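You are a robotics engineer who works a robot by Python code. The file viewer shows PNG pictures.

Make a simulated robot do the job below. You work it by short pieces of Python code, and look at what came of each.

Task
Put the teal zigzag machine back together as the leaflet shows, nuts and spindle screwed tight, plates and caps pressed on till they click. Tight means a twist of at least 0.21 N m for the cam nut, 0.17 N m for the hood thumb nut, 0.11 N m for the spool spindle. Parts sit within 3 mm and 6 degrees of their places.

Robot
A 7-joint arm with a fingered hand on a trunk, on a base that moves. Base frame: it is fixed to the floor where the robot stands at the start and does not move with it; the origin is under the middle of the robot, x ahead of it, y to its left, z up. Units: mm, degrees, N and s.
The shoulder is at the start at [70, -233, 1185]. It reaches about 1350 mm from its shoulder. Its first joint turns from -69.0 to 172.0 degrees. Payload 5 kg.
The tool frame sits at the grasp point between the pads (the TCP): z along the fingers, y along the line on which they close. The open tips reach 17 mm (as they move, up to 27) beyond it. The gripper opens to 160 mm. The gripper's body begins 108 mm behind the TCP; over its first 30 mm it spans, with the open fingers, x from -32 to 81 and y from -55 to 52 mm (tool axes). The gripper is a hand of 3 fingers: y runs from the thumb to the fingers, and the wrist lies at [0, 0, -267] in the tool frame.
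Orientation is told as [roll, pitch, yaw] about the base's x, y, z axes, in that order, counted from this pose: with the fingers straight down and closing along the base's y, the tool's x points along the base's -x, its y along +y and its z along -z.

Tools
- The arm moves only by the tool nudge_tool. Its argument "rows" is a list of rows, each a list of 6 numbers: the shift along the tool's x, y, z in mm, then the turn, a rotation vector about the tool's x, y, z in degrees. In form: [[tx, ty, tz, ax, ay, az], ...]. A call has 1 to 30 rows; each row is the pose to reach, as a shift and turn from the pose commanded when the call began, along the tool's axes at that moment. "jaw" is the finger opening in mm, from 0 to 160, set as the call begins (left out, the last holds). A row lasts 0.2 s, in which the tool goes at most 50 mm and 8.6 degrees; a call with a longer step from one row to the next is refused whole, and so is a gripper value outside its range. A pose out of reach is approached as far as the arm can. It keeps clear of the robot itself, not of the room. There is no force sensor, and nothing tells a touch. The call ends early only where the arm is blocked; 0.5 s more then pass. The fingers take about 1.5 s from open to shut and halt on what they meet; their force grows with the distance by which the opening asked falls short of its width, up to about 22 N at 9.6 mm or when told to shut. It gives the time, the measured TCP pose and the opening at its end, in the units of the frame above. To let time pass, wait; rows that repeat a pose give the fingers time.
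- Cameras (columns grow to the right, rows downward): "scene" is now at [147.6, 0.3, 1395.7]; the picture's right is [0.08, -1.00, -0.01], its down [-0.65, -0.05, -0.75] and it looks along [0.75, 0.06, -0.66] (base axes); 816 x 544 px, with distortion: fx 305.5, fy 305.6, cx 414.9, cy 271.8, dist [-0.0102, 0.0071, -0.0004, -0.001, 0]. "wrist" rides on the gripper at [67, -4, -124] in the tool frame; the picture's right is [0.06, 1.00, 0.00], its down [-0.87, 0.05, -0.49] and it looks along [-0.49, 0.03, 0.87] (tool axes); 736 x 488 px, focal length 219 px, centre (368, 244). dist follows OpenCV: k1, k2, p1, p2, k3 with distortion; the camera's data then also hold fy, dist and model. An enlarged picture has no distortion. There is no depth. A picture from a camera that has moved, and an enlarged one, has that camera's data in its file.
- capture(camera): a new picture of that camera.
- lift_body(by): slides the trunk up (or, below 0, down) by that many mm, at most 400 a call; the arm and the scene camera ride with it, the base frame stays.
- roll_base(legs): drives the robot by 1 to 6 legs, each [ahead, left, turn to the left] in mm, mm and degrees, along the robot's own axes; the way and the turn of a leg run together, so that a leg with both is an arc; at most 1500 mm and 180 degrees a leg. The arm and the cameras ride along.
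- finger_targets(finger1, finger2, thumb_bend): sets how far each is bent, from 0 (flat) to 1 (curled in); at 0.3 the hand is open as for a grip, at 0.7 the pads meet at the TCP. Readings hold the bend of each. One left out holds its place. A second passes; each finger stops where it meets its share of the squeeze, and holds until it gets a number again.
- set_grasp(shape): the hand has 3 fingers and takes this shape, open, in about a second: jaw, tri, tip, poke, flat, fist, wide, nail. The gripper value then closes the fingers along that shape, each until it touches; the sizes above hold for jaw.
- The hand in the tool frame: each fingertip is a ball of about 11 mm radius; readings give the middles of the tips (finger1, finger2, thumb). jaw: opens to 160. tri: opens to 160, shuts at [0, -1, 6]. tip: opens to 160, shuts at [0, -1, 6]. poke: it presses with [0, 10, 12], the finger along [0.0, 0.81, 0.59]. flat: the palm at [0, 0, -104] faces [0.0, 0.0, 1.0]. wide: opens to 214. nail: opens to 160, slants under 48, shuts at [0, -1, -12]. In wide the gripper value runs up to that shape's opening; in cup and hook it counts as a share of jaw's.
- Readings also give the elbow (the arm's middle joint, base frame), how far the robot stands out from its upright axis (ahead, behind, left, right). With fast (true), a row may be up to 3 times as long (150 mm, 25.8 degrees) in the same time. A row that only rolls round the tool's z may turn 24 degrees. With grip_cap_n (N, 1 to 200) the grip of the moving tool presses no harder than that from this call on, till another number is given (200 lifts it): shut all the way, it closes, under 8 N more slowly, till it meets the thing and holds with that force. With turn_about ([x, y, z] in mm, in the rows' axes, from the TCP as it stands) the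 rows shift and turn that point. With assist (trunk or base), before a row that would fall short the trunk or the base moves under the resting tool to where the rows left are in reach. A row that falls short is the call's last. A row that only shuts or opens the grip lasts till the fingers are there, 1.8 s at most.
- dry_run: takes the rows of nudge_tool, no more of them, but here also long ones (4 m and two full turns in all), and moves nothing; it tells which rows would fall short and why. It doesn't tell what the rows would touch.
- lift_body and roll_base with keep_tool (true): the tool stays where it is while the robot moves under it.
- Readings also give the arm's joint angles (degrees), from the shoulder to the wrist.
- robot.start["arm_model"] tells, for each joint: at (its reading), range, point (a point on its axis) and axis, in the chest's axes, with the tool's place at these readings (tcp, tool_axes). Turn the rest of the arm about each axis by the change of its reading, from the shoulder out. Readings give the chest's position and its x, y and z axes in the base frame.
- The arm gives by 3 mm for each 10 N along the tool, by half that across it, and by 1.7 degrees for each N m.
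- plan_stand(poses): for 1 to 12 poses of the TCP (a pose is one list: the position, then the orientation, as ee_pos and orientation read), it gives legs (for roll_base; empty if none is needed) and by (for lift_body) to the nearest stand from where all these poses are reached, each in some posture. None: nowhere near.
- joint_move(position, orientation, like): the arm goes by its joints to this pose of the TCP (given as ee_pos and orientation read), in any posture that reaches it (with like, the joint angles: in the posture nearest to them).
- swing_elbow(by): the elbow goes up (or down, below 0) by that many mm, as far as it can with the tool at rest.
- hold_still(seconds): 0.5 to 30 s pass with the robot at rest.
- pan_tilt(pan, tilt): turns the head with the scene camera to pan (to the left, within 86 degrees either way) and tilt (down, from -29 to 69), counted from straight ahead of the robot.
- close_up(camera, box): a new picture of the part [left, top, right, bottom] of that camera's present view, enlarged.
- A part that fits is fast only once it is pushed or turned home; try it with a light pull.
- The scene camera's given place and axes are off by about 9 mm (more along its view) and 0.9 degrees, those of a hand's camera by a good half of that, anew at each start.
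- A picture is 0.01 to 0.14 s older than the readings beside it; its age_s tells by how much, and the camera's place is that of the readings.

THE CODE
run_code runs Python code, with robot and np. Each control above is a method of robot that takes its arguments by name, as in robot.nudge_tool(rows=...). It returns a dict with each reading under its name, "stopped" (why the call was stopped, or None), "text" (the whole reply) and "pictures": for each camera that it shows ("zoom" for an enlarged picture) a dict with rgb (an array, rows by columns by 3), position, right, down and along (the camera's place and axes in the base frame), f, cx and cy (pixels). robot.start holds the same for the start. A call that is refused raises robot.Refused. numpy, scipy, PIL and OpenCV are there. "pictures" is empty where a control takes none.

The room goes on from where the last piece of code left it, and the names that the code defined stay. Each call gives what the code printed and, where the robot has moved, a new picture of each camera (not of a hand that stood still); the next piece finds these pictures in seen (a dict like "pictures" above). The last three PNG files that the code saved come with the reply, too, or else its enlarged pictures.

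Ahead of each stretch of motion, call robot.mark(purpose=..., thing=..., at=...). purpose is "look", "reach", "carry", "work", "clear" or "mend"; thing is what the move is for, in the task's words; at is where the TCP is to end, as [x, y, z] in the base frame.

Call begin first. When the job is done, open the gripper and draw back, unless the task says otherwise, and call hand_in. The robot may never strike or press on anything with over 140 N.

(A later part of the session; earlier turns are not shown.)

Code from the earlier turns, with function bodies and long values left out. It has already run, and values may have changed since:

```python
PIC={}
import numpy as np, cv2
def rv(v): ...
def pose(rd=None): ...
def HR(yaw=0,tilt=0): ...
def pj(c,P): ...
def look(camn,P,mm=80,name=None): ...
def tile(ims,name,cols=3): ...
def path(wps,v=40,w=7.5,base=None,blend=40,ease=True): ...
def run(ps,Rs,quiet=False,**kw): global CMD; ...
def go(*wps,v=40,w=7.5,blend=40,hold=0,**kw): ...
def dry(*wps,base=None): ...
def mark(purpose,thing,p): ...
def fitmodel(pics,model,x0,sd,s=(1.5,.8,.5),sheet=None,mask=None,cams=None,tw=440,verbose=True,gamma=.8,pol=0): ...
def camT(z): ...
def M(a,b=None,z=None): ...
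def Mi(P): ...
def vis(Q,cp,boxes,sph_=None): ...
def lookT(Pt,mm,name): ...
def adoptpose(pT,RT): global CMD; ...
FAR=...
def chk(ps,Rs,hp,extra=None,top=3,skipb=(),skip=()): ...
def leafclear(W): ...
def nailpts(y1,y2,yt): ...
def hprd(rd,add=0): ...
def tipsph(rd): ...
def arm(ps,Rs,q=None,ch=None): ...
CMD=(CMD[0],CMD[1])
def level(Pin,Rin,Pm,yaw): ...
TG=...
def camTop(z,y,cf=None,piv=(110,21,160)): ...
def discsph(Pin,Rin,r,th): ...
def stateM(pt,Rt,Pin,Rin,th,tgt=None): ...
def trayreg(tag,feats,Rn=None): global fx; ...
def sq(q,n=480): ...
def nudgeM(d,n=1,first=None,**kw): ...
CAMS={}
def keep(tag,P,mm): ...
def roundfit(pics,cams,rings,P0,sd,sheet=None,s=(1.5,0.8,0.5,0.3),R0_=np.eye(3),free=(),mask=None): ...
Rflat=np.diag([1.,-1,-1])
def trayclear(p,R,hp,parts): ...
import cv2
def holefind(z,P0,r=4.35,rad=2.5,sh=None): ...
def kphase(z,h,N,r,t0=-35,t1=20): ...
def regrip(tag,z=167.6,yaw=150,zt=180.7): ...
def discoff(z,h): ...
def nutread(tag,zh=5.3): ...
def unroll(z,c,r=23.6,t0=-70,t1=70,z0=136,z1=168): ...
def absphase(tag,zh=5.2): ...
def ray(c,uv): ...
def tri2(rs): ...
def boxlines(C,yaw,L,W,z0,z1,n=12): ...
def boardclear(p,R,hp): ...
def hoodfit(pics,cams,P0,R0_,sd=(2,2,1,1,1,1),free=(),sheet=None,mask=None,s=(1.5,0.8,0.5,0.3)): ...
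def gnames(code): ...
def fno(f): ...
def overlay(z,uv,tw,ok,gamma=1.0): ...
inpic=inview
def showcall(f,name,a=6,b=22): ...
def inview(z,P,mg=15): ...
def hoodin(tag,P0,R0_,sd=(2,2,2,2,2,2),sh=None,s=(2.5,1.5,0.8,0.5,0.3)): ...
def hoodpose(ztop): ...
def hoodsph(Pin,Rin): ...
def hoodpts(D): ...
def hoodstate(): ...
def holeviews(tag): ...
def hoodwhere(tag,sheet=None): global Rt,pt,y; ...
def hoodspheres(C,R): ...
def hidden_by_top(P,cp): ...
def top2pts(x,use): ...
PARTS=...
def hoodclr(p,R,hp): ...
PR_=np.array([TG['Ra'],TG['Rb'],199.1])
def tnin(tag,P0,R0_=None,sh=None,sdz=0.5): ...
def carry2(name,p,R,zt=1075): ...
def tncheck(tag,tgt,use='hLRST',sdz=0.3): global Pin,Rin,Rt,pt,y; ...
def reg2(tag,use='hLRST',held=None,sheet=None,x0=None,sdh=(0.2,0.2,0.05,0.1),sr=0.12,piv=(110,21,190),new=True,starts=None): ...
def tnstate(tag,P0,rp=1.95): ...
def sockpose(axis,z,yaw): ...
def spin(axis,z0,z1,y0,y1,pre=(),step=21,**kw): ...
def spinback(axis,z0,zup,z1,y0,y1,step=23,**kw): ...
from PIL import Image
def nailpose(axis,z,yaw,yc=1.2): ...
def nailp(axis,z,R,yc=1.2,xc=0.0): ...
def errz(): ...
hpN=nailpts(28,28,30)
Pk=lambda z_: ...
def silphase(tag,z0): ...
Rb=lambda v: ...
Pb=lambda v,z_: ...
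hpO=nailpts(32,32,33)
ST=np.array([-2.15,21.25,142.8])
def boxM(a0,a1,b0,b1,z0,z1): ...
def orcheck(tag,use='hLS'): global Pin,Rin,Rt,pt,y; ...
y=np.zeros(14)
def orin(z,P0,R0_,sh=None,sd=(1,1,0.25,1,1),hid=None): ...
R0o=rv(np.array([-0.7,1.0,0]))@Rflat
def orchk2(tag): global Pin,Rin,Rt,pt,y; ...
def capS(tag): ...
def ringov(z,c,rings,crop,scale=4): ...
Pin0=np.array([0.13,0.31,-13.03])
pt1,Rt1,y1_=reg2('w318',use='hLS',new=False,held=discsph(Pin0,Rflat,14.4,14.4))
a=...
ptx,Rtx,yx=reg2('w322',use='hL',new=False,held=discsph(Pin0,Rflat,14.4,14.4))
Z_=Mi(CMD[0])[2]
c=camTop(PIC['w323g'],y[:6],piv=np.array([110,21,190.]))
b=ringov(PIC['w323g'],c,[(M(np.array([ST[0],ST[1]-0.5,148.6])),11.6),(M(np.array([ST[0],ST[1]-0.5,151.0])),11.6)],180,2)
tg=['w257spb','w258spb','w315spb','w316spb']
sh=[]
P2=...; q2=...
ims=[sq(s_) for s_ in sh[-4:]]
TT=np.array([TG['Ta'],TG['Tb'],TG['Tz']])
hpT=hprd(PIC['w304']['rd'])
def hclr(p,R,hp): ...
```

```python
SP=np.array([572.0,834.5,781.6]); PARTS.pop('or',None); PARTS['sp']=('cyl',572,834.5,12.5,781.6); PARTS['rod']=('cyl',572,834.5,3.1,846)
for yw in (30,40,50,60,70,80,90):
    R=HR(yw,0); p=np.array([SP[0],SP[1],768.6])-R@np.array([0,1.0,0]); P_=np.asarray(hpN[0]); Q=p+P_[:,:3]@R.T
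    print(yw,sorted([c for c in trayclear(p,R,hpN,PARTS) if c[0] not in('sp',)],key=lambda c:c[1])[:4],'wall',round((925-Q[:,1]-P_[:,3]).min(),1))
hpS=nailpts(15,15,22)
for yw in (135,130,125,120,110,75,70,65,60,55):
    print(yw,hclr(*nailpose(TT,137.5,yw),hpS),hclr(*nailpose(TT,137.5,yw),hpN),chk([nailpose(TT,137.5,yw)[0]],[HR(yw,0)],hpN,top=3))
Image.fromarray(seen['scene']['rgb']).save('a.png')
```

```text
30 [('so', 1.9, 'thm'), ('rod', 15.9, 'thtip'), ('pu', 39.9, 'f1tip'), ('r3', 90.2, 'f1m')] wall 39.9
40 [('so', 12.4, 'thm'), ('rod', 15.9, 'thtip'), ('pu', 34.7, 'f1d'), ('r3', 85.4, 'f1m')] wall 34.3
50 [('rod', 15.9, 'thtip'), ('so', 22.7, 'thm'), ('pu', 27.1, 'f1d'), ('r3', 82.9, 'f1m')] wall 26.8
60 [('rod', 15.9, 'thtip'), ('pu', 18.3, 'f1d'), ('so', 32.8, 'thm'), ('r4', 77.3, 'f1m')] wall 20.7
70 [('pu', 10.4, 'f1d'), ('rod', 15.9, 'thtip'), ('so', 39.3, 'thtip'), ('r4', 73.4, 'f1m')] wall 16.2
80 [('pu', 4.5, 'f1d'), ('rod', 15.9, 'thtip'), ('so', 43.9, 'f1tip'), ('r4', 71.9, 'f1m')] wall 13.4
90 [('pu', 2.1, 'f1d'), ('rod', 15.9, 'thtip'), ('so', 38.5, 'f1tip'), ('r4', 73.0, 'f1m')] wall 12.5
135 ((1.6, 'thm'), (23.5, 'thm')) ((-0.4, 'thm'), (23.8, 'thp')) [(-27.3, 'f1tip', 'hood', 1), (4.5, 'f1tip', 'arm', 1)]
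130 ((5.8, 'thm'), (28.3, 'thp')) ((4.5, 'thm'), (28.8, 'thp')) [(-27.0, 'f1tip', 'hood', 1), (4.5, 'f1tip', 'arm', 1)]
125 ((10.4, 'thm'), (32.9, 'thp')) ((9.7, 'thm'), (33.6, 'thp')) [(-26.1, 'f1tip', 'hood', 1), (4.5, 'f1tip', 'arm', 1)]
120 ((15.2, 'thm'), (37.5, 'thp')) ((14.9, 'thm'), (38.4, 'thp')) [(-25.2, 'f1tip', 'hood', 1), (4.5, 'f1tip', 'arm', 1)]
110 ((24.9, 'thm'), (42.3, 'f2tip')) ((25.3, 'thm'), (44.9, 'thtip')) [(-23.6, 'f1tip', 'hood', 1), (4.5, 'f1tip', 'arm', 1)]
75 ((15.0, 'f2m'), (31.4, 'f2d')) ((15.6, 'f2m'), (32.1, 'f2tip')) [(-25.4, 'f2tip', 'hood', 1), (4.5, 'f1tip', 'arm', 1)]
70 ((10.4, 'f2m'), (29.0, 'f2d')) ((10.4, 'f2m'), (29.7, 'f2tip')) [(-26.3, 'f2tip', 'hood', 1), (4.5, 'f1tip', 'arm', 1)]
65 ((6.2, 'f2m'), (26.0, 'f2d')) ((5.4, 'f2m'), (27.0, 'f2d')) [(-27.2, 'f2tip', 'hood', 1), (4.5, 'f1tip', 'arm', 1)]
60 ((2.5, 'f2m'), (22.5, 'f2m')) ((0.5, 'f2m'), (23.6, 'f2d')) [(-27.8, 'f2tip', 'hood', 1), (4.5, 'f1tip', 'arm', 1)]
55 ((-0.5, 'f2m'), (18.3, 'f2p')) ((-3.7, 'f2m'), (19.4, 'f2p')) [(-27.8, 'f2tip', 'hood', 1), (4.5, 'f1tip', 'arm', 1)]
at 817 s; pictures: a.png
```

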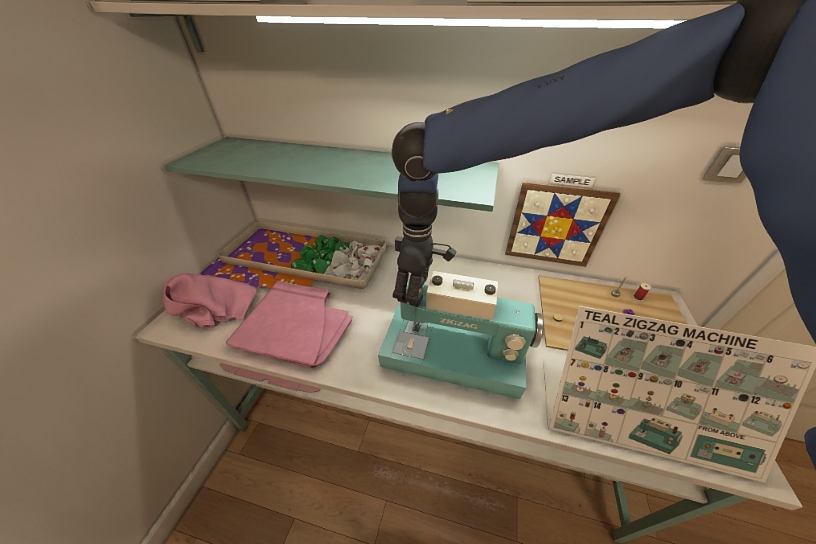

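```python
p0,R0_=CMD
mark('clear','orange cap',p0+[0,0,16])
r=run([p0-[0,0,1.5]],[R0_],jaw=38,grip_cap_n=7)
Rg=HR(60,0); hov=np.array([SP[0],SP[1],800])-Rg@np.array([0,1.0,0])
wps=[(p0+[0,0,30],R0_),(np.array([p0[0],p0[1],1066]),HR(84,0)),(np.array([300,610,1062]),HR(72,0)),(hov+[-14,-12,125],Rg),(hov+[0,0,72],Rg),(hov,Rg)]
d=dry(*wps); ps,Rs=path(wps,blend=30); print(chk(ps,Rs,hpO,top=5)); A=arm(ps,Rs); print(min(leafclear(a[3]) for a in A), np.round(A[-1][0]),len(ps))
print(min(hclr(p_,R_,hpO)[0][0] for p_,R_ in zip(ps[:10],Rs[:10])),min(hclr(p_,R_,hpO)[1][0] for p_,R_ in zip(ps[:12],Rs[:12])))
print([min(c[1] for c in trayclear(p_,R_,hpO,PARTS)) for p_,R_ in zip(ps[-8:],Rs[-8:])])
Image.fromarray(robot.capture(camera='wrist')['pictures']['wrist']['rgb']).save('a.png')
```

```text
t 818.1 stop None T [-32.2 482.4 963.1] ori [-0.9, -1.3, 115.5] w 18.1 tips [[14.9, 20.7, -10.8], [-15.6, 18.4, -11.1], [-0.3, -24.3, -13.4]] q [111.9, 14.7, -113.9, 108.8, -65.4, 12.8, 18.8] elb [ 372.71  454.49 1477.4 ]
  err [-1.95 -0.39  3.24] [ 0.16 -0.02 -0.17]
every row is in reach
fingertips at the last pose, as now bent (base frame): [[983.0, -65.0, 814.0], [981.0, -35.0, 814.0], [1041.0, -48.0, 816.0]]
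[(13.0, 'f1tip', 'hood', 1), (16.1, 'f2tip', 'head', 1), (16.7, 'thtip', 'spindle', 25), (18.4, 'thm', 'wall', 24), (42.3, 'f1tip', 'handle', 7)]
229.24794320070998 [  98.   39. -135.   54.  -59.   27.  -30.] 26
13.1 47.5
[141.4, 115.5, 92.7, 70.4, 41.8, 20.1, 18.9, 18.9]
at 819 s; pictures: scene, wrist, a.png
```

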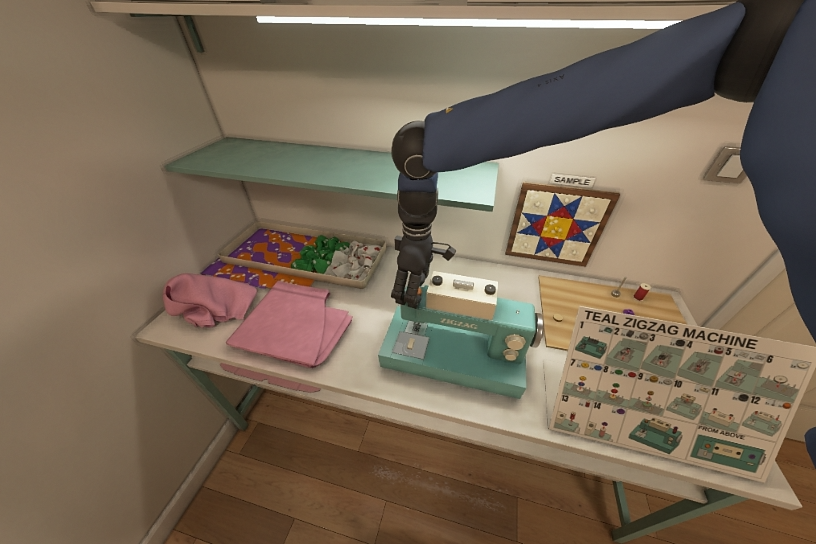

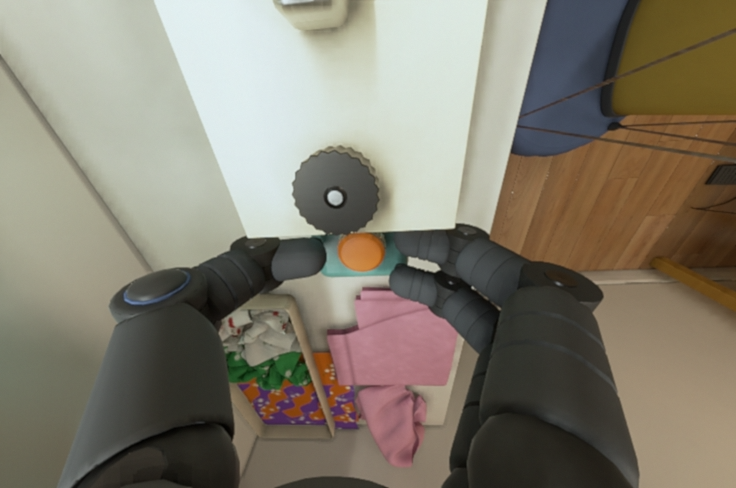

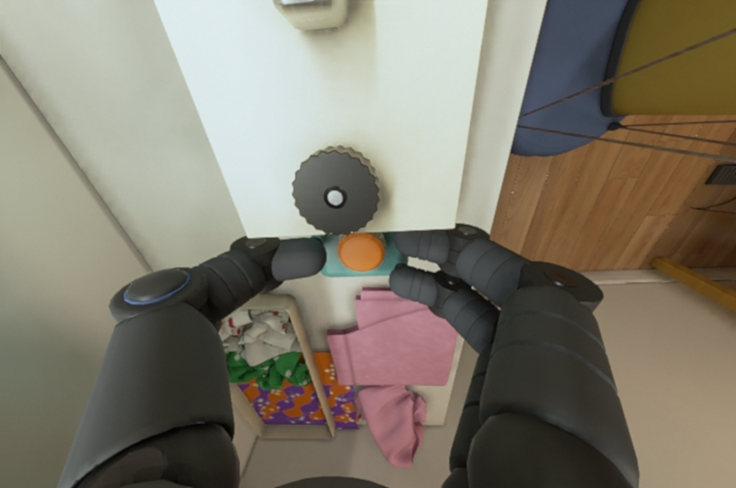

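```python
mark('reach','spool spindle',hov)
r=go(*wps,blend=30,jaw=36)
SPR=[(12.2,0,'a'),(12.4,12.6,'n')]
def rodmask(P0,R0_,P,c_):
    # points hidden behind the rod
    C=np.array(c_['position']); n=R0_[:,2]; ok=np.ones(len(P),bool)
    for hh in np.arange(0,66,2.0):
        O=P0+n*hh; d=P-C; d=d/np.linalg.norm(d,axis=1)[:,None]; ok&=np.linalg.norm(np.cross(O-C,d),axis=1)>3.6
    return ok
pt,Rt=pose(); P0s=Rt.T@(SP-pt); print(P0s)
z=lookT(list(P0s),60,'w324'); zf=robot.capture(camera='wrist')['pictures']['wrist']
zs=look('scene',M(np.array([ST[0],ST[1],142])),60,'s324')
Image.fromarray(z['rgb']).save('a.png'); Image.fromarray(zs['rgb']).save('b.png')
```

```text
t 824.2 stop None T [571.58 834.42 802.6 ] ori [-0.3, 0.0, 91.7] w 36.0 tips [[15.2, 27.8, -12.0], [-15.2, 29.5, -11.1], [-0.8, -30.6, -13.3]] q [95.8, 41.8, -124.3, 55.4, -66.2, 19.8, -33.6] elb [ 628.51  421.81 1310.1 ]
  err [-0.92 -0.94  2.6 ] [ 0.26 -0.15  0.1 ]
[ 0.33 -0.17 21.  ]
at 824 s; pictures: scene, wrist, a.png, b.png
```

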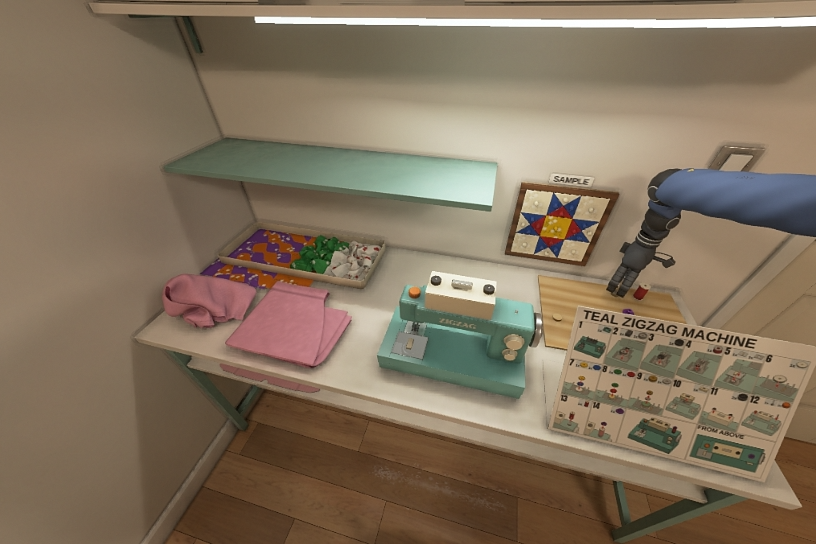

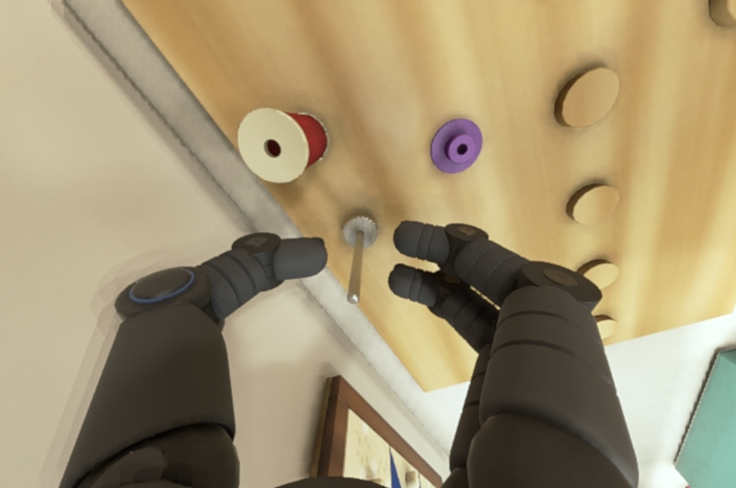

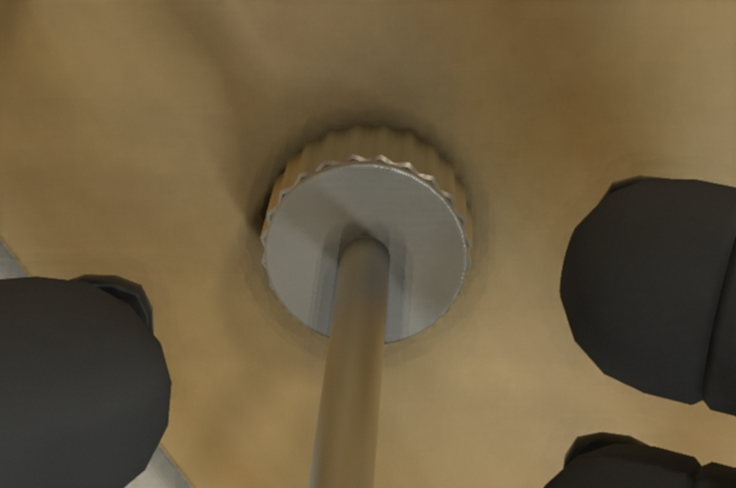

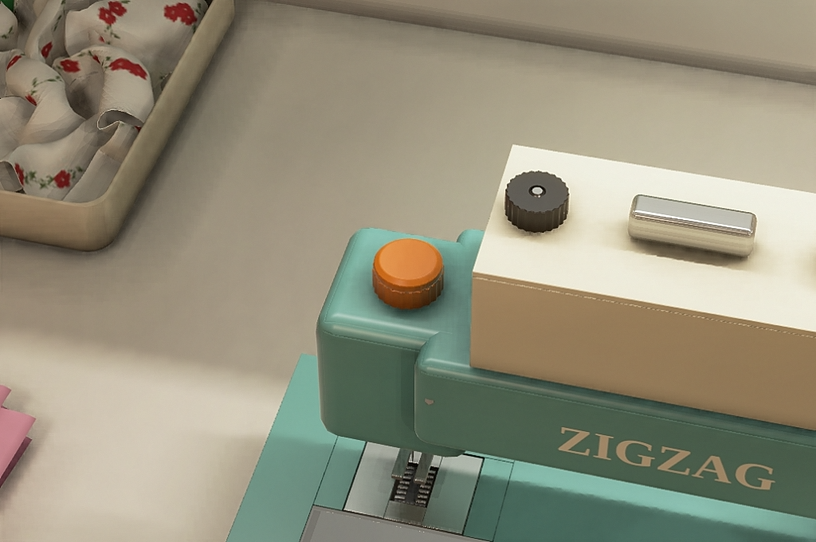

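```python
pt,Rt=trayreg('w324r',['spool','purple'],Rg); P0s=Rt.T@(SP-pt); print(P0s)
keep('w324so',[642.7,838,812],70); keep('w324pu',[596.3,754.5,778],50)
SD=dict(rt=12.0,rb=12.4,h=12.6,rr=3.0,L=64.0,rtip=1.9)
def spmodel(P0,R0_,D,freek=()):
    u=np.linspace(0,2*np.pi,60,endpoint=False); H=np.c_[np.cos(u),np.sin(u),0*u]; Ht=np.c_[-np.sin(u),np.cos(u),0*u]
    def m(x,c):
        k=dict(D)
        for i,n_ in enumerate(freek): k[n_]=D[n_]+x[5+i]
        R=rv(np.array([x[3],x[4],0.]))@R0_; O=P0+x[:3]; C=np.array(c['position']); cl=R0_.T@(C-P0); out=[]
        ok=rodmask(P0,R0_,P0+(H*D['rt'])@R0_.T,c); out.append(np.array([O+(H[ok]*k['rt'])@R.T,Ht[ok]@R.T]))
        fa=((cl-H*D['rb'])*H).sum(1)/np.linalg.norm(cl)>0.05; out.append(np.array([O+(H[fa]*k['rb']+[0,0,-k['h']])@R.T,Ht[fa]@R.T]))
        a0=np.arctan2(cl[1],cl[0]); da=np.arccos(D['rr']/np.hypot(cl[0],cl[1])); hs=np.arange(26,D['L']-3,1.5)
        for s_ in (-1,1):
            e=np.array([np.cos(a0+s_*da),np.sin(a0+s_*da),0]); out.append(np.array([O+(e*k['rr']+np.outer(hs,[0,0,1.]))@R.T,np.tile(R[:,2],(len(hs),1))]))
        out.append(np.array([O+(H[::2]*k['rtip']+[0,0,k['L']])@R.T,Ht[::2]@R.T]))
        return out
    return m
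def spin_(tag,P0,R0_,sd=(1.5,1.5,1,2,2),freek=(),fsd=(),sh=None,s=(1.5,0.8,0.5,0.3),new=True):
    zs=[lookT(list(P0+R0_[:,2]*hh),mm,tag+k) if new else PIC[tag+k] for hh,mm,k in ((2,50,'b'),(SD['L']-8,30,'t'))]
    S=tipsph(zs[0]['rd']).copy(); S[:,3]+=0.6; cs=[camT(z) for z in zs]
    x=fitmodel(zs,spmodel(P0,R0_,SD,freek),np.zeros(5+len(freek)),np.r_[sd,fsd],s=s,cams=cs,sheet=sh,mask=lambda P,c:vis(P,c['position'],{},S)&inpic(P,c,6),tw=480,verbose=False)
    P=P0+x[:3]; R=rv(np.array([x[3],x[4],0.]))@R0_; print('spindle in hand',P.round(2),'tilt',np.degrees(np.arcsin(R[:2,2])).round(2),{n_:round(SD[n_]+x[5+i],2) for i,n_ in enumerate(freek)})
    return P,R
Rv=np.diag([1,1,1.]); n_=Rt.T@np.array([0,0,1.]); ax=np.cross(Rflat[:,2],n_); Rv=rv(np.degrees(ax))@Rflat
sh=[]; Pn,Rn=spin_('w325',P0s,Rv,sd=(3,3,0.4,0.1,0.1),freek=('rt','rb','h','rr','L','rtip'),fsd=(0.5,0.5,1,0.3,3,0.3),sh=sh,s=(2.5,1.5,0.8,0.5,0.3))
tile([sq(s_) for s_ in sh[-2:]]+[sq(PIC['w325t']['rgb'])],'a.png',cols=3)
```

```text
regT [ 2.55 -1.5  -0.23 -0.02 -0.04  0.02] [('purple', 0.2)]
tool [573.08 832.96 802.15] [ 0.25 -0.23  0.04]
[-1.73 -0.68 20.55]
spindle in hand [-0.27 -0.87 20.59] tilt [ 0.01 -0.19] {'rt': np.float64(12.01), 'rb': np.float64(12.19), 'h': np.float64(10.49), 'rr': np.float64(2.91), 'L': np.float64(65.62), 'rtip': np.float64(1.95)}
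at 824 s; pictures: a.png
```

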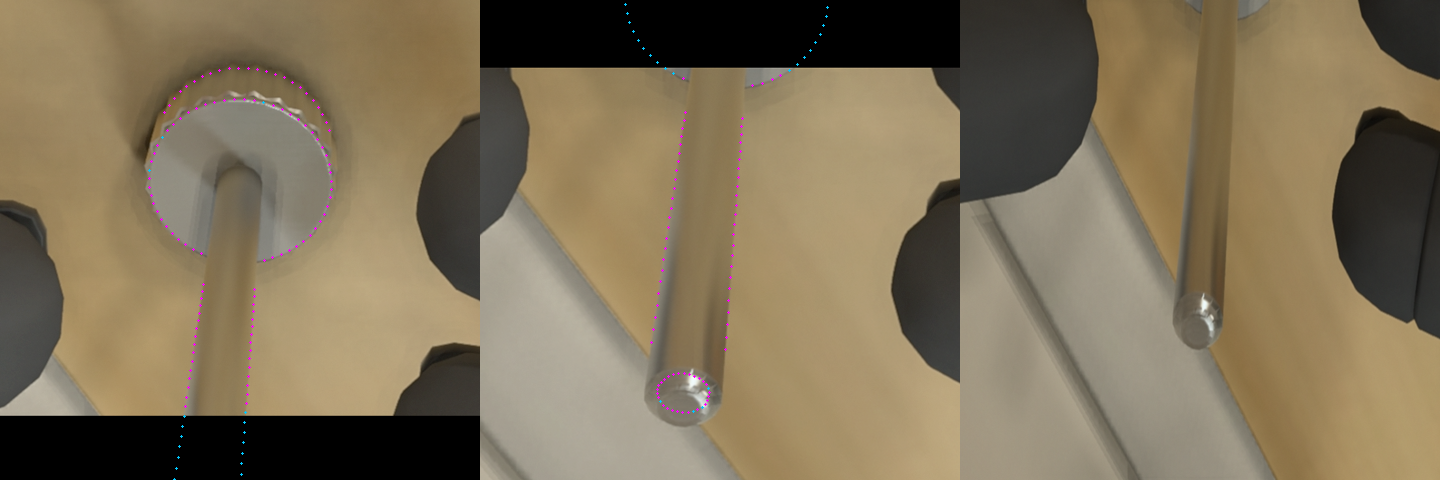

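```python
SD.update(rt=12.0,rb=12.2,h=11.0,rr=2.93,L=66.0,rtip=1.45)
adoptpose(pt,Rt); P0_,Rk=CMD; ptA,RtA=pt,Rt
dl=Rk@np.array([-0.6,-1.7,0]); dn=np.array([0,0,768.9-P0_[2]])
mark('reach','spool spindle',P0_+dl+dn)
r=run([P0_+dl+dn*f for f in (0.4,0.75,0.93,1.0)],[Rk]*4)
pt,Rt=trayreg('w326r',['spool','purple'],Rg); keep('w326so',[642.7,838,812],70); keep('w326pu',[596.3,754.5,778],50)
n_=Rt.T@np.array([0,0,1.]); Rv=rv(np.degrees(np.cross(Rflat[:,2],n_)))@Rflat
sh=[]; Pn2,Rn2=spin_('w326',np.array([0.3,0.9,-12.6]),Rv,sd=(3,3,2,0.1,0.1),freek=('h','L'),fsd=(1,2),sh=sh,s=(2.5,1.5,0.8,0.5,0.3))
print(ptA+RtA@Pn,pt+Rt@Pn2)
cA=ptA+RtA@np.array(camT(PIC['w325b'])['position']); cB=pt+Rt@np.array(camT(PIC['w326b'])['position'])
un=lambda v:v/np.linalg.norm(v)
print(tri2([(cA,un(ptA+RtA@Pn-cA)),(cB,un(pt+Rt@Pn2-cB))]))
tile([sq(s_) for s_ in sh[-2:]]+[sq(PIC['w326b']['rgb'])],'a.png',cols=3)
```

```text
t 825.4 stop None T [572.61 836.49 769.3 ] ori [-0.1, 0.0, 91.7] w 36.0 tips [[15.2, 27.8, -12.0], [-15.2, 29.5, -11.1], [-0.8, -30.6, -13.3]] q [92.9, 40.7, -124.0, 52.8, -64.4, 20.2, -34.1] elb [ 616.22  427.02 1288.2 ]
  err [-0.8   1.76  0.39] [-0.16  0.18  0.06]
regT [ 2.33 -0.22  1.85 -0.02 -0.09  0.17] [('spool', 0.5), ('purple', 0.8)]
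tool [573.79 835.76 770.65] [ 0.09 -0.14  0.22]
spindle in hand [  0.82   1.41 -12.62] tilt [-0.08  0.09] {'h': np.float64(11.02), 'L': np.float64(66.96)}
[573.36 833.93 781.57] [573.77 834.11 783.27]
(array([575.63, 832.71, 786.74]), [np.float64(0.2), np.float64(0.2)])
at 825 s; pictures: scene, wrist, a.png
```

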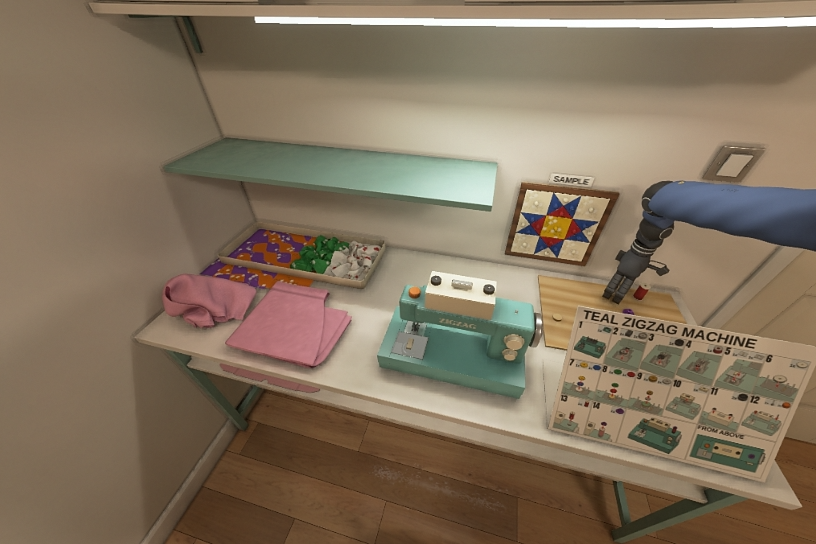

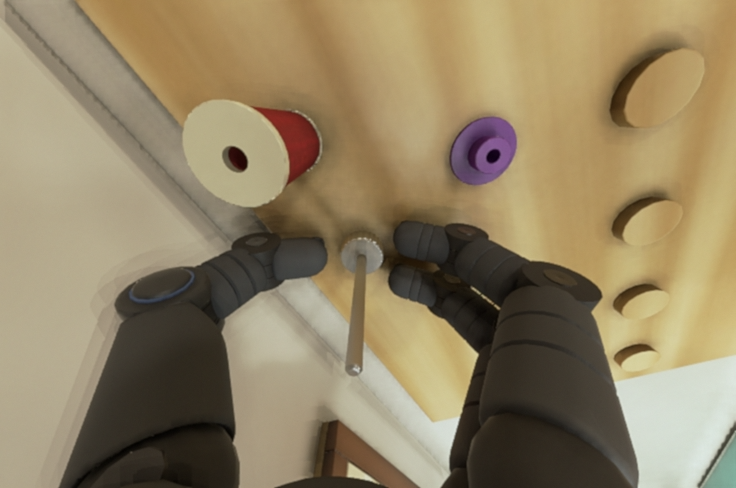

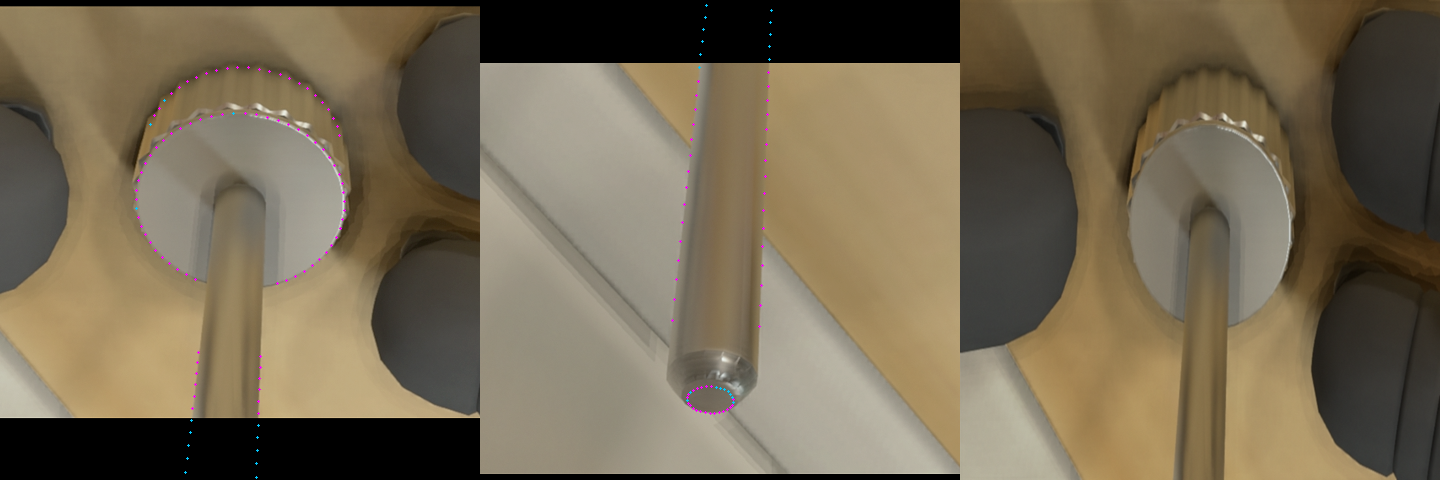

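```python
SD.update(h=11.5,L=66.6)
r=run([CMD[0]],[Rk],jaw=0,grip_cap_n=7.5)
P0_=CMD[0]; mark('carry','spool spindle',P0_+[0,0,24])
r=run([P0_+[0,0,v] for v in (4,12,24)],[Rk]*3)
sh=[]; Pin,Rin=spin_('w327',np.array([0.3,0.9,-12.6]),Rv,sd=(2,2,0.7,3,3),freek=('h',),fsd=(1,),sh=sh,s=(2.5,1.5,0.8,0.5,0.3))
tile([sq(s_) for s_ in sh[-2:]]+[sq(PIC['w327b']['rgb'])],'a.png',cols=3)
```

```text
t 827.1 stop None T [572.66 836.57 769.6 ] ori [-0.1, 0.0, 91.7] w 12.7 tips [[15.1, 16.3, -10.3], [-15.2, 16.4, -11.4], [0.0, -20.0, -14.2]] q [92.9, 40.7, -124.0, 52.8, -64.4, 20.2, -34.1] elb [ 616.22  427.02 1288.2 ]
  err [-0.74  1.84  0.69] [-0.16  0.18  0.06]
t 829.0 stop None T [572.71 836.08 794.7 ] ori [-0.1, 0.0, 91.7] w 12.6 tips [[15.1, 16.3, -10.3], [-15.2, 16.4, -11.4], [0.1, -21.7, -13.3]] q [94.8, 41.3, -123.8, 54.0, -66.2, 20.0, -34.2] elb [ 624.39  422.35 1302.3 ]
  err [-0.7   1.35  1.79] [-0.16  0.18  0.06]
spindle in hand [  1.44   1.21 -12.86] tilt [2.73 0.73] {'h': np.float64(12.13)}
at 829 s; pictures: scene, wrist, a.png
```

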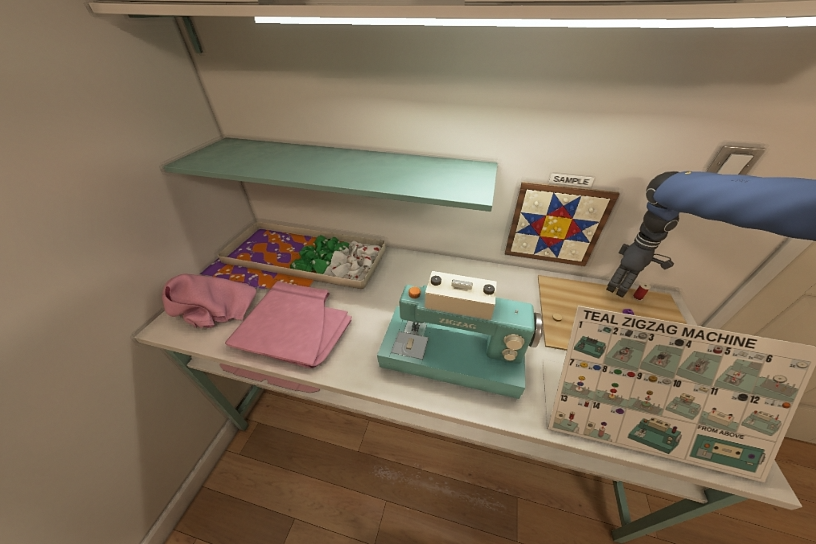

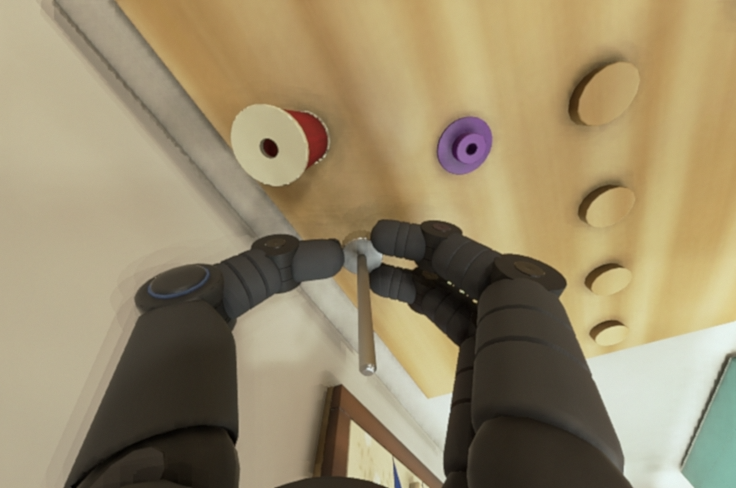

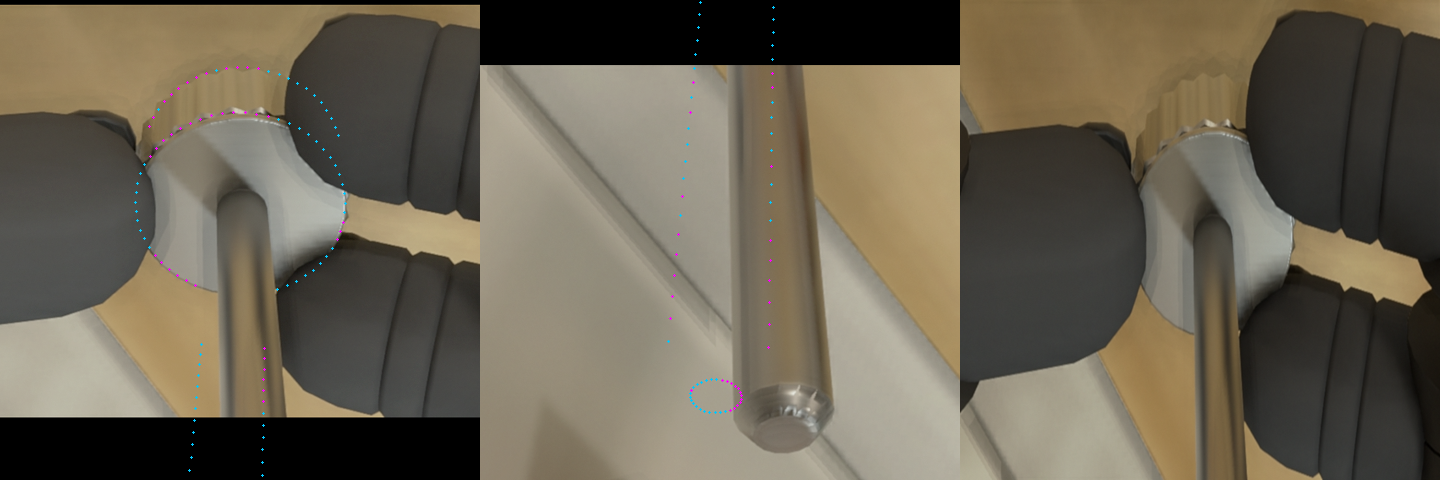

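```python
def tiltR(tx,ty):
    n=np.array([np.sin(np.radians(tx)),np.sin(np.radians(ty)),0]); n[2]=-np.sqrt(1-n@n); ax=np.cross(Rflat[:,2],n); s_=np.linalg.norm(ax)
    return Rflat if s_<1e-9 else rv(ax/s_*np.degrees(np.arcsin(s_)))@Rflat
def spfit(tag,P0,sh=None,new=True,rng=8,c0=(0,0),sdz=0.4,freek=(),fsd=()):
    zs=[lookT(list(P0+Rflat[:,2]*hh),mm,tag+k) if new else PIC[tag+k] for hh,mm,k in ((2,50,'b'),(SD['L']-8,34,'t'))]
    z=zs[1]; c=camT(z); g=cv2.GaussianBlur(z['rgb'].astype(np.float32),(0,0),2.5); G=np.sqrt((cv2.Sobel(g,cv2.CV_32F,1,0)**2+cv2.Sobel(g,cv2.CV_32F,0,1)**2).sum(2)); G=G/(G+15)
    C=np.array(c['position']); u=np.linspace(0,2*np.pi,24,endpoint=False); H=np.c_[np.cos(u),np.sin(u),0*u]; best=[]
    for tx in np.arange(-rng,rng+.1,0.5)+c0[0]:
        for ty in np.arange(-rng,rng+.1,0.2)+c0[1]:
            R=tiltR(tx,ty); cl=R.T@(C-P0); a0=np.arctan2(cl[1],cl[0]); da=np.arccos(SD['rr']/np.hypot(cl[0],cl[1])); hs=np.arange(44,SD['L']-3,1.5)
            L_=[np.array([np.cos(a0+s_*da),np.sin(a0+s_*da),0])*SD['rr']+np.outer(hs,[0,0,1.]) for s_ in (-1,1)]
            v=[cv2.remap(G,*[a[None].astype(np.float32) for a in pj(c,P0+Q@R.T).T],cv2.INTER_LINEAR)[0].mean() for Q in L_+[H*SD['rtip']+[0,0,SD['L']]]]
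            best.append((v[0]+v[1]+0.7*v[2],tx,ty))
    _,tx,ty=max(best); R=tiltR(tx,ty)
    P,R=spin_(tag,P0,R,sd=(1.5,1.5,sdz,1.5,1.5),new=False,s=(1.0,0.6,0.4))
    return spin_(tag,P,R,sd=(1,1,sdz,1,1),freek=freek,fsd=fsd,new=False,sh=sh,s=(0.5,0.3))
sh=[]; Pin,Rin=spfit('w327',np.array([0.5,1.2,-12.6]),sh,new=False,freek=('h',),fsd=(1,))
tile([sq(s_) for s_ in sh[-2:]],'a.png',cols=2)
```

```text
spindle in hand [  1.45   1.34 -13.13] tilt [-0.28  4.17] {}
spindle in hand [  1.82   1.32 -13.44] tilt [-0.11  4.16] {'h': np.float64(10.73)}
at 829 s; pictures: a.png
```

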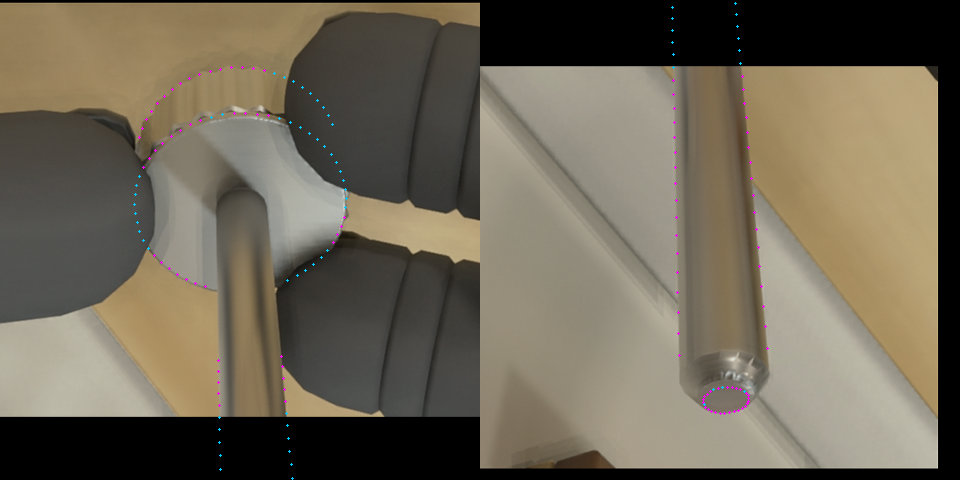

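```python
SD.update(rt=12.12,rb=12.33,h=11.1,rr=2.96,L=67.3,rtip=1.47)
sh=[]; Pq,Rq=spin_('w326',np.array([0.1,1.45,-11.4]),Rv,sd=(1,1,0.05,0.1,0.1),freek=('rt','L'),fsd=(0.3,1),sh=sh,s=(0.6,0.4,0.3),new=False)
sh=[]; Pin,Rin=spin_('w327',np.array([0.3,1.3,-11.5]),tiltR(-0.2,4.15),sd=(1,1,0.05,1,1),sh=sh,s=(0.6,0.4,0.3),new=False)
def spov(tag,P,R,scale=2):
    z=PIC[tag+'b']; c=camT(z); im=cv2.resize(z['rgb'],None,fx=scale,fy=scale,interpolation=cv2.INTER_CUBIC); u=np.linspace(0,2*np.pi,72,endpoint=False); H=np.c_[np.cos(u),np.sin(u),0*u]
    for Q,col in ((H*SD['rt'],(255,0,255)),((H*SD['rr'])[::3],(255,255,0)),((H*SD['rb']+[0,0,-SD['h']]),(0,255,255))):
        for a_ in pj(c,P+Q@R.T): cv2.circle(im,(int((a_[0]+0.5)*scale),int((a_[1]+0.5)*scale)),1,col,-1)
    return im[60:800,370:1110]
tile([spov('w326',Pq,Rq),spov('w327',Pin,Rin)],'a.png',cols=2)
```

```text
spindle in hand [  0.01   1.39 -11.39] tilt [-0.14  0.09] {'rt': np.float64(12.15), 'L': np.float64(67.12)}
spindle in hand [  0.5    1.31 -11.59] tilt [-0.12  4.14] {}
at 829 s; pictures: a.png
```

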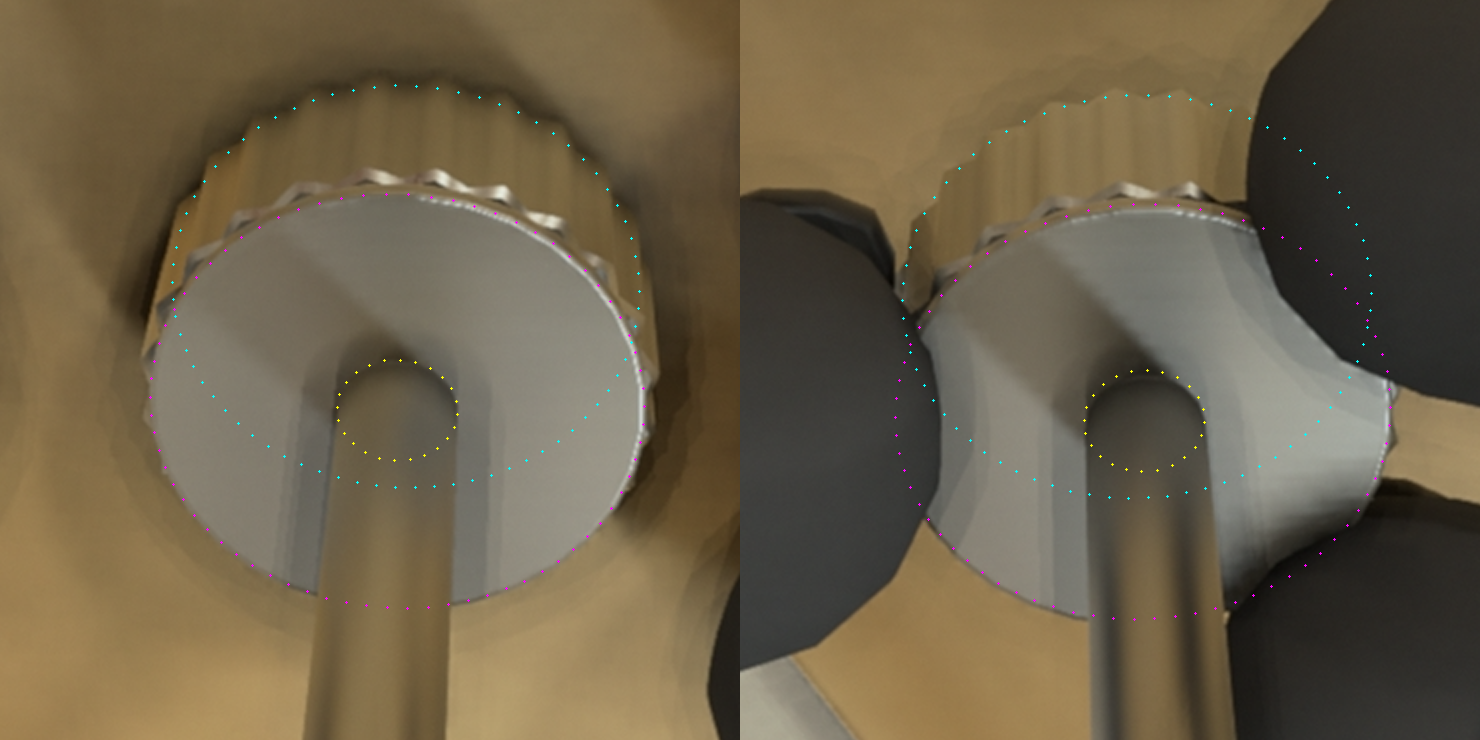

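```python
Pin=np.array([0.4,1.3,-11.55])
FAR.pop('spindle',None)
p,R=level(Pin,tiltR(-0.1,2.5),M(np.array([TT[0],TT[1],TT[2]+30+11.1])),124)
p0,R0_=CMD
wps=[(p0+[-4,-6,45],R0_),(np.array([470,735,930.]),HR(85,0)),(np.array([p[0]+40,p[1]+75,1030]),R),(np.array([p[0],p[1],1018]),R),(p,R)]
d=dry(*wps); ps,Rs=path(wps,v=34,blend=30); print(chk(ps[1:],Rs[1:],hpS,top=6)); A=arm(ps,Rs); print(min(leafclear(a[3]) for a in A), np.round(A[-1][0]),len(ps))
print(min(boardclear(p_,R_,hpS) for p_,R_ in zip(ps,Rs) if p_[0]<540), min(min(hclr(p_,R_,hpS)[0][0],hclr(p_,R_,hpS)[1][0]) for p_,R_ in zip(ps,Rs)))
assert 'every row is in reach' in d['text']
mark('carry','spool spindle',p); r=go(*wps,v=34,blend=30)
def spsph(Pin,Rin): return np.vstack([discsph(Pin,Rin,12.6,11.1),[np.r_[Pin+Rin[:,2]*hh,4.2] for hh in np.arange(0,68,2.5)]])
def spcheck(tag,use='hRT',c0=(0,0),rng=7):
    global Pin,Rin,pt,Rt,y
    sh=[]; Pin,Rin=spfit(tag+'g',Pin,sh,c0=c0,rng=rng,sdz=0.08); g0=sh[-2:]
    pt,Rt,y=reg2(tag,use=use,held=spsph(Pin,Rin),sheet=sh,x0=y[:6]); o=stateM(pt,Rt,Pin,Rin,11.1,TT); tile([sq(q) for q in g0+sh[-2:]],'a.png',cols=4); return o
y=np.zeros(14); y[:6]=(-1.2,-0.5,0.5,0.1,0.1,0)
o=spcheck('w328',c0=(0,2))
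```

```text
every row is in reach
fingertips at the last pose, as now bent (base frame): [[536.0, 54.0, 1007.0], [509.0, 66.0, 1007.0], [538.0, 94.0, 1007.0]]
[(16.9, 'thd', 'hood', 19), (28.6, 'thm', 'wall', 1), (34.0, 'thd', 'spool', 1), (39.2, 'f1tip', 'arm', 19), (52.1, 'f1d', 'leaf2', 16), (69.2, 'f2d', 'wheel', 13)]
221.8436843189169 [ 115.   40. -115.  120.  -75.   14.  -36.] 20
35.5 16.9
t 834.0 stop None T [214.11 489.84 994.6 ] ori [2.7, -0.5, 155.2] w 13.0 tips [[15.7, 15.3, -11.6], [-14.9, 15.3, -12.9], [0.1, -21.7, -13.3]] q [117.4, 38.3, -117.6, 120.0, -72.2, 15.7, -35.4] elb [ 602.01  393.03 1481.4 ]
  err [-1.92  3.34  1.67] [-0.39  0.22 -0.4 ]
spindle in hand [ -0.08   0.87 -11.33] tilt [0.63 4.44] {}
spindle in hand [ -0.26   0.87 -11.15] tilt [0.6  4.45] {}
reg [-0.55 -1.08  2.09  0.08  0.13 -0.05] hood [ 0.04  0.02 -0.01  0.  ] tool [240.54  24.6  172.41] yaw 123.72 scores [0.88, 0.88]
part bottom - target [-4.17  3.32 30.42]  top-target [-3.81  3.15 41.51] tilt(a,b) [ 1.86 -0.88]
at 834 s; pictures: scene, wrist, a.png
```

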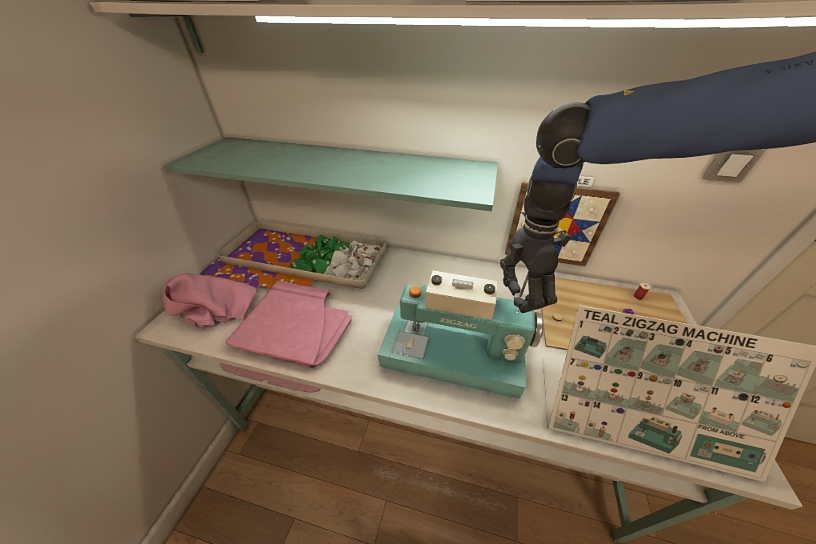

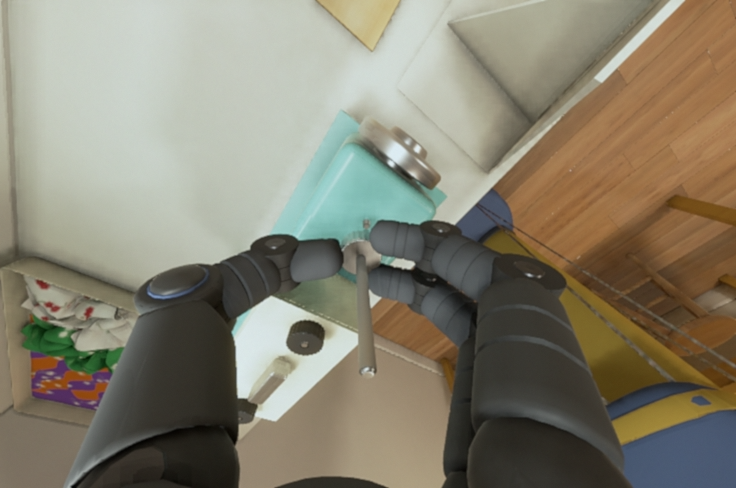

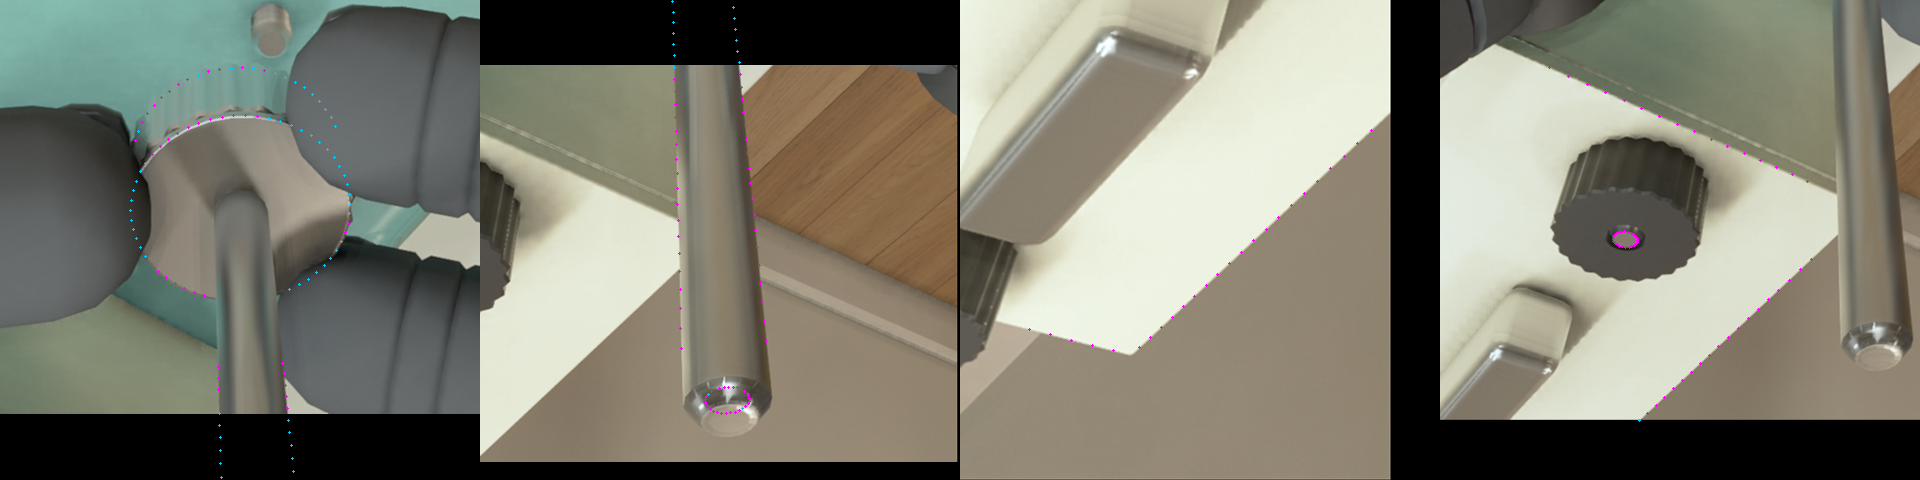

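```python
from scipy.spatial import ConvexHull
TIPR=[(3.02,-2.0),(1.9,-0.35),(1.47,0.0)]
def tipscore(z,c,G,P0,R):
    u=np.linspace(0,2*np.pi,48,endpoint=False); H=np.c_[np.cos(u),np.sin(u),0*u]
    Q=np.vstack([H*r_+[0,0,SD['L']+d_] for r_,d_ in TIPR]+[H*SD['rr']+[0,0,SD['L']-20]]); uv=pj(c,P0+Q@R.T); hv=ConvexHull(uv).vertices; pts=[];nr=[];w=[]
    for a,b in zip(hv,np.roll(hv,-1)):
        if a>=144 and b>=144: continue
        d=uv[b]-uv[a]; l=np.linalg.norm(d); n=max(1,int(l/3)); wt=0.25 if (a>=144 or b>=144) else 1.0
        for k in range(n): pts.append(uv[a]+d*(k+0.5)/n); nr.append([d[1]/l,-d[0]/l]); w.append(wt*l/n)
    pts=np.array(pts,np.float32); nr=np.array(nr); gx=cv2.remap(G[0],pts[None,:,0],pts[None,:,1],cv2.INTER_LINEAR)[0]; gy=cv2.remap(G[1],pts[None,:,0],pts[None,:,1],cv2.INTER_LINEAR)[0]
    e=np.linalg.norm(gx*nr[:,:1]+gy*nr[:,1:],axis=1); e=e/(e+25); return float((e*w).sum()/np.sum(w)),pts
def tipfit(z,P0,t0,rng=(3,1.0)):
    c=camT(z); g=cv2.GaussianBlur(z['rgb'].astype(np.float32),(0,0),1.3); G=(cv2.Sobel(g,cv2.CV_32F,1,0),cv2.Sobel(g,cv2.CV_32F,0,1))
    b=max((tipscore(z,c,G,P0,tiltR(tx,ty))[0],tx,ty) for tx in t0[0]+np.arange(-rng[0],rng[0]+.01,0.15) for ty in t0[1]+np.arange(-rng[1],rng[1]+.01,0.1))
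    b=max((tipscore(z,c,G,P0,tiltR(tx,ty))[0],tx,ty) for tx in b[1]+np.arange(-.15,.16,0.05) for ty in b[2]+np.arange(-.1,.11,0.03))
    im=z['rgb'].copy(); pts=tipscore(z,c,G,P0,tiltR(b[1],b[2]))[1]
    for a in pts[::2]: cv2.circle(im,(int(a[0]+.5),int(a[1]+.5)),1,(255,0,255),-1)
    u0=int(np.clip(pts[:,0].mean()-150,0,436)); v0=int(np.clip(pts[:,1].max()-260,0,188)); print('tip tilt',round(b[1],2),round(b[2],2),'score',round(b[0],2))
    return (b[1],b[2]),cv2.resize(im[v0:v0+300,u0:u0+300],(480,480),interpolation=cv2.INTER_CUBIC)
t1,i1=tipfit(PIC['w326t'],np.array([0.01,1.39,-11.39]),(0,0)); t2,i2=tipfit(PIC['w327t'],np.array([0.5,1.31,-11.59]),(0,4.1)); t3,i3=tipfit(PIC['w328gt'],np.array([0.0,0.87,-11.45]),(0,4.4))
c=camTop(PIC['w328gb'],y[:6],piv=np.array([110,21,190.])); i4=ringov(PIC['w328gb'],c,[(M(TT),1.88),(M(np.array([TT[0],TT[1],134.3])),3.0)],40,6)
tile([i1,i2,i3,sq(i4)],'a.png',cols=4)
```

```text
tip tilt -0.9 0.09 score 0.76
tip tilt -0.9 4.19 score 0.78
tip tilt -1.75 4.66 score 0.72
at 834 s; pictures: a.png
```

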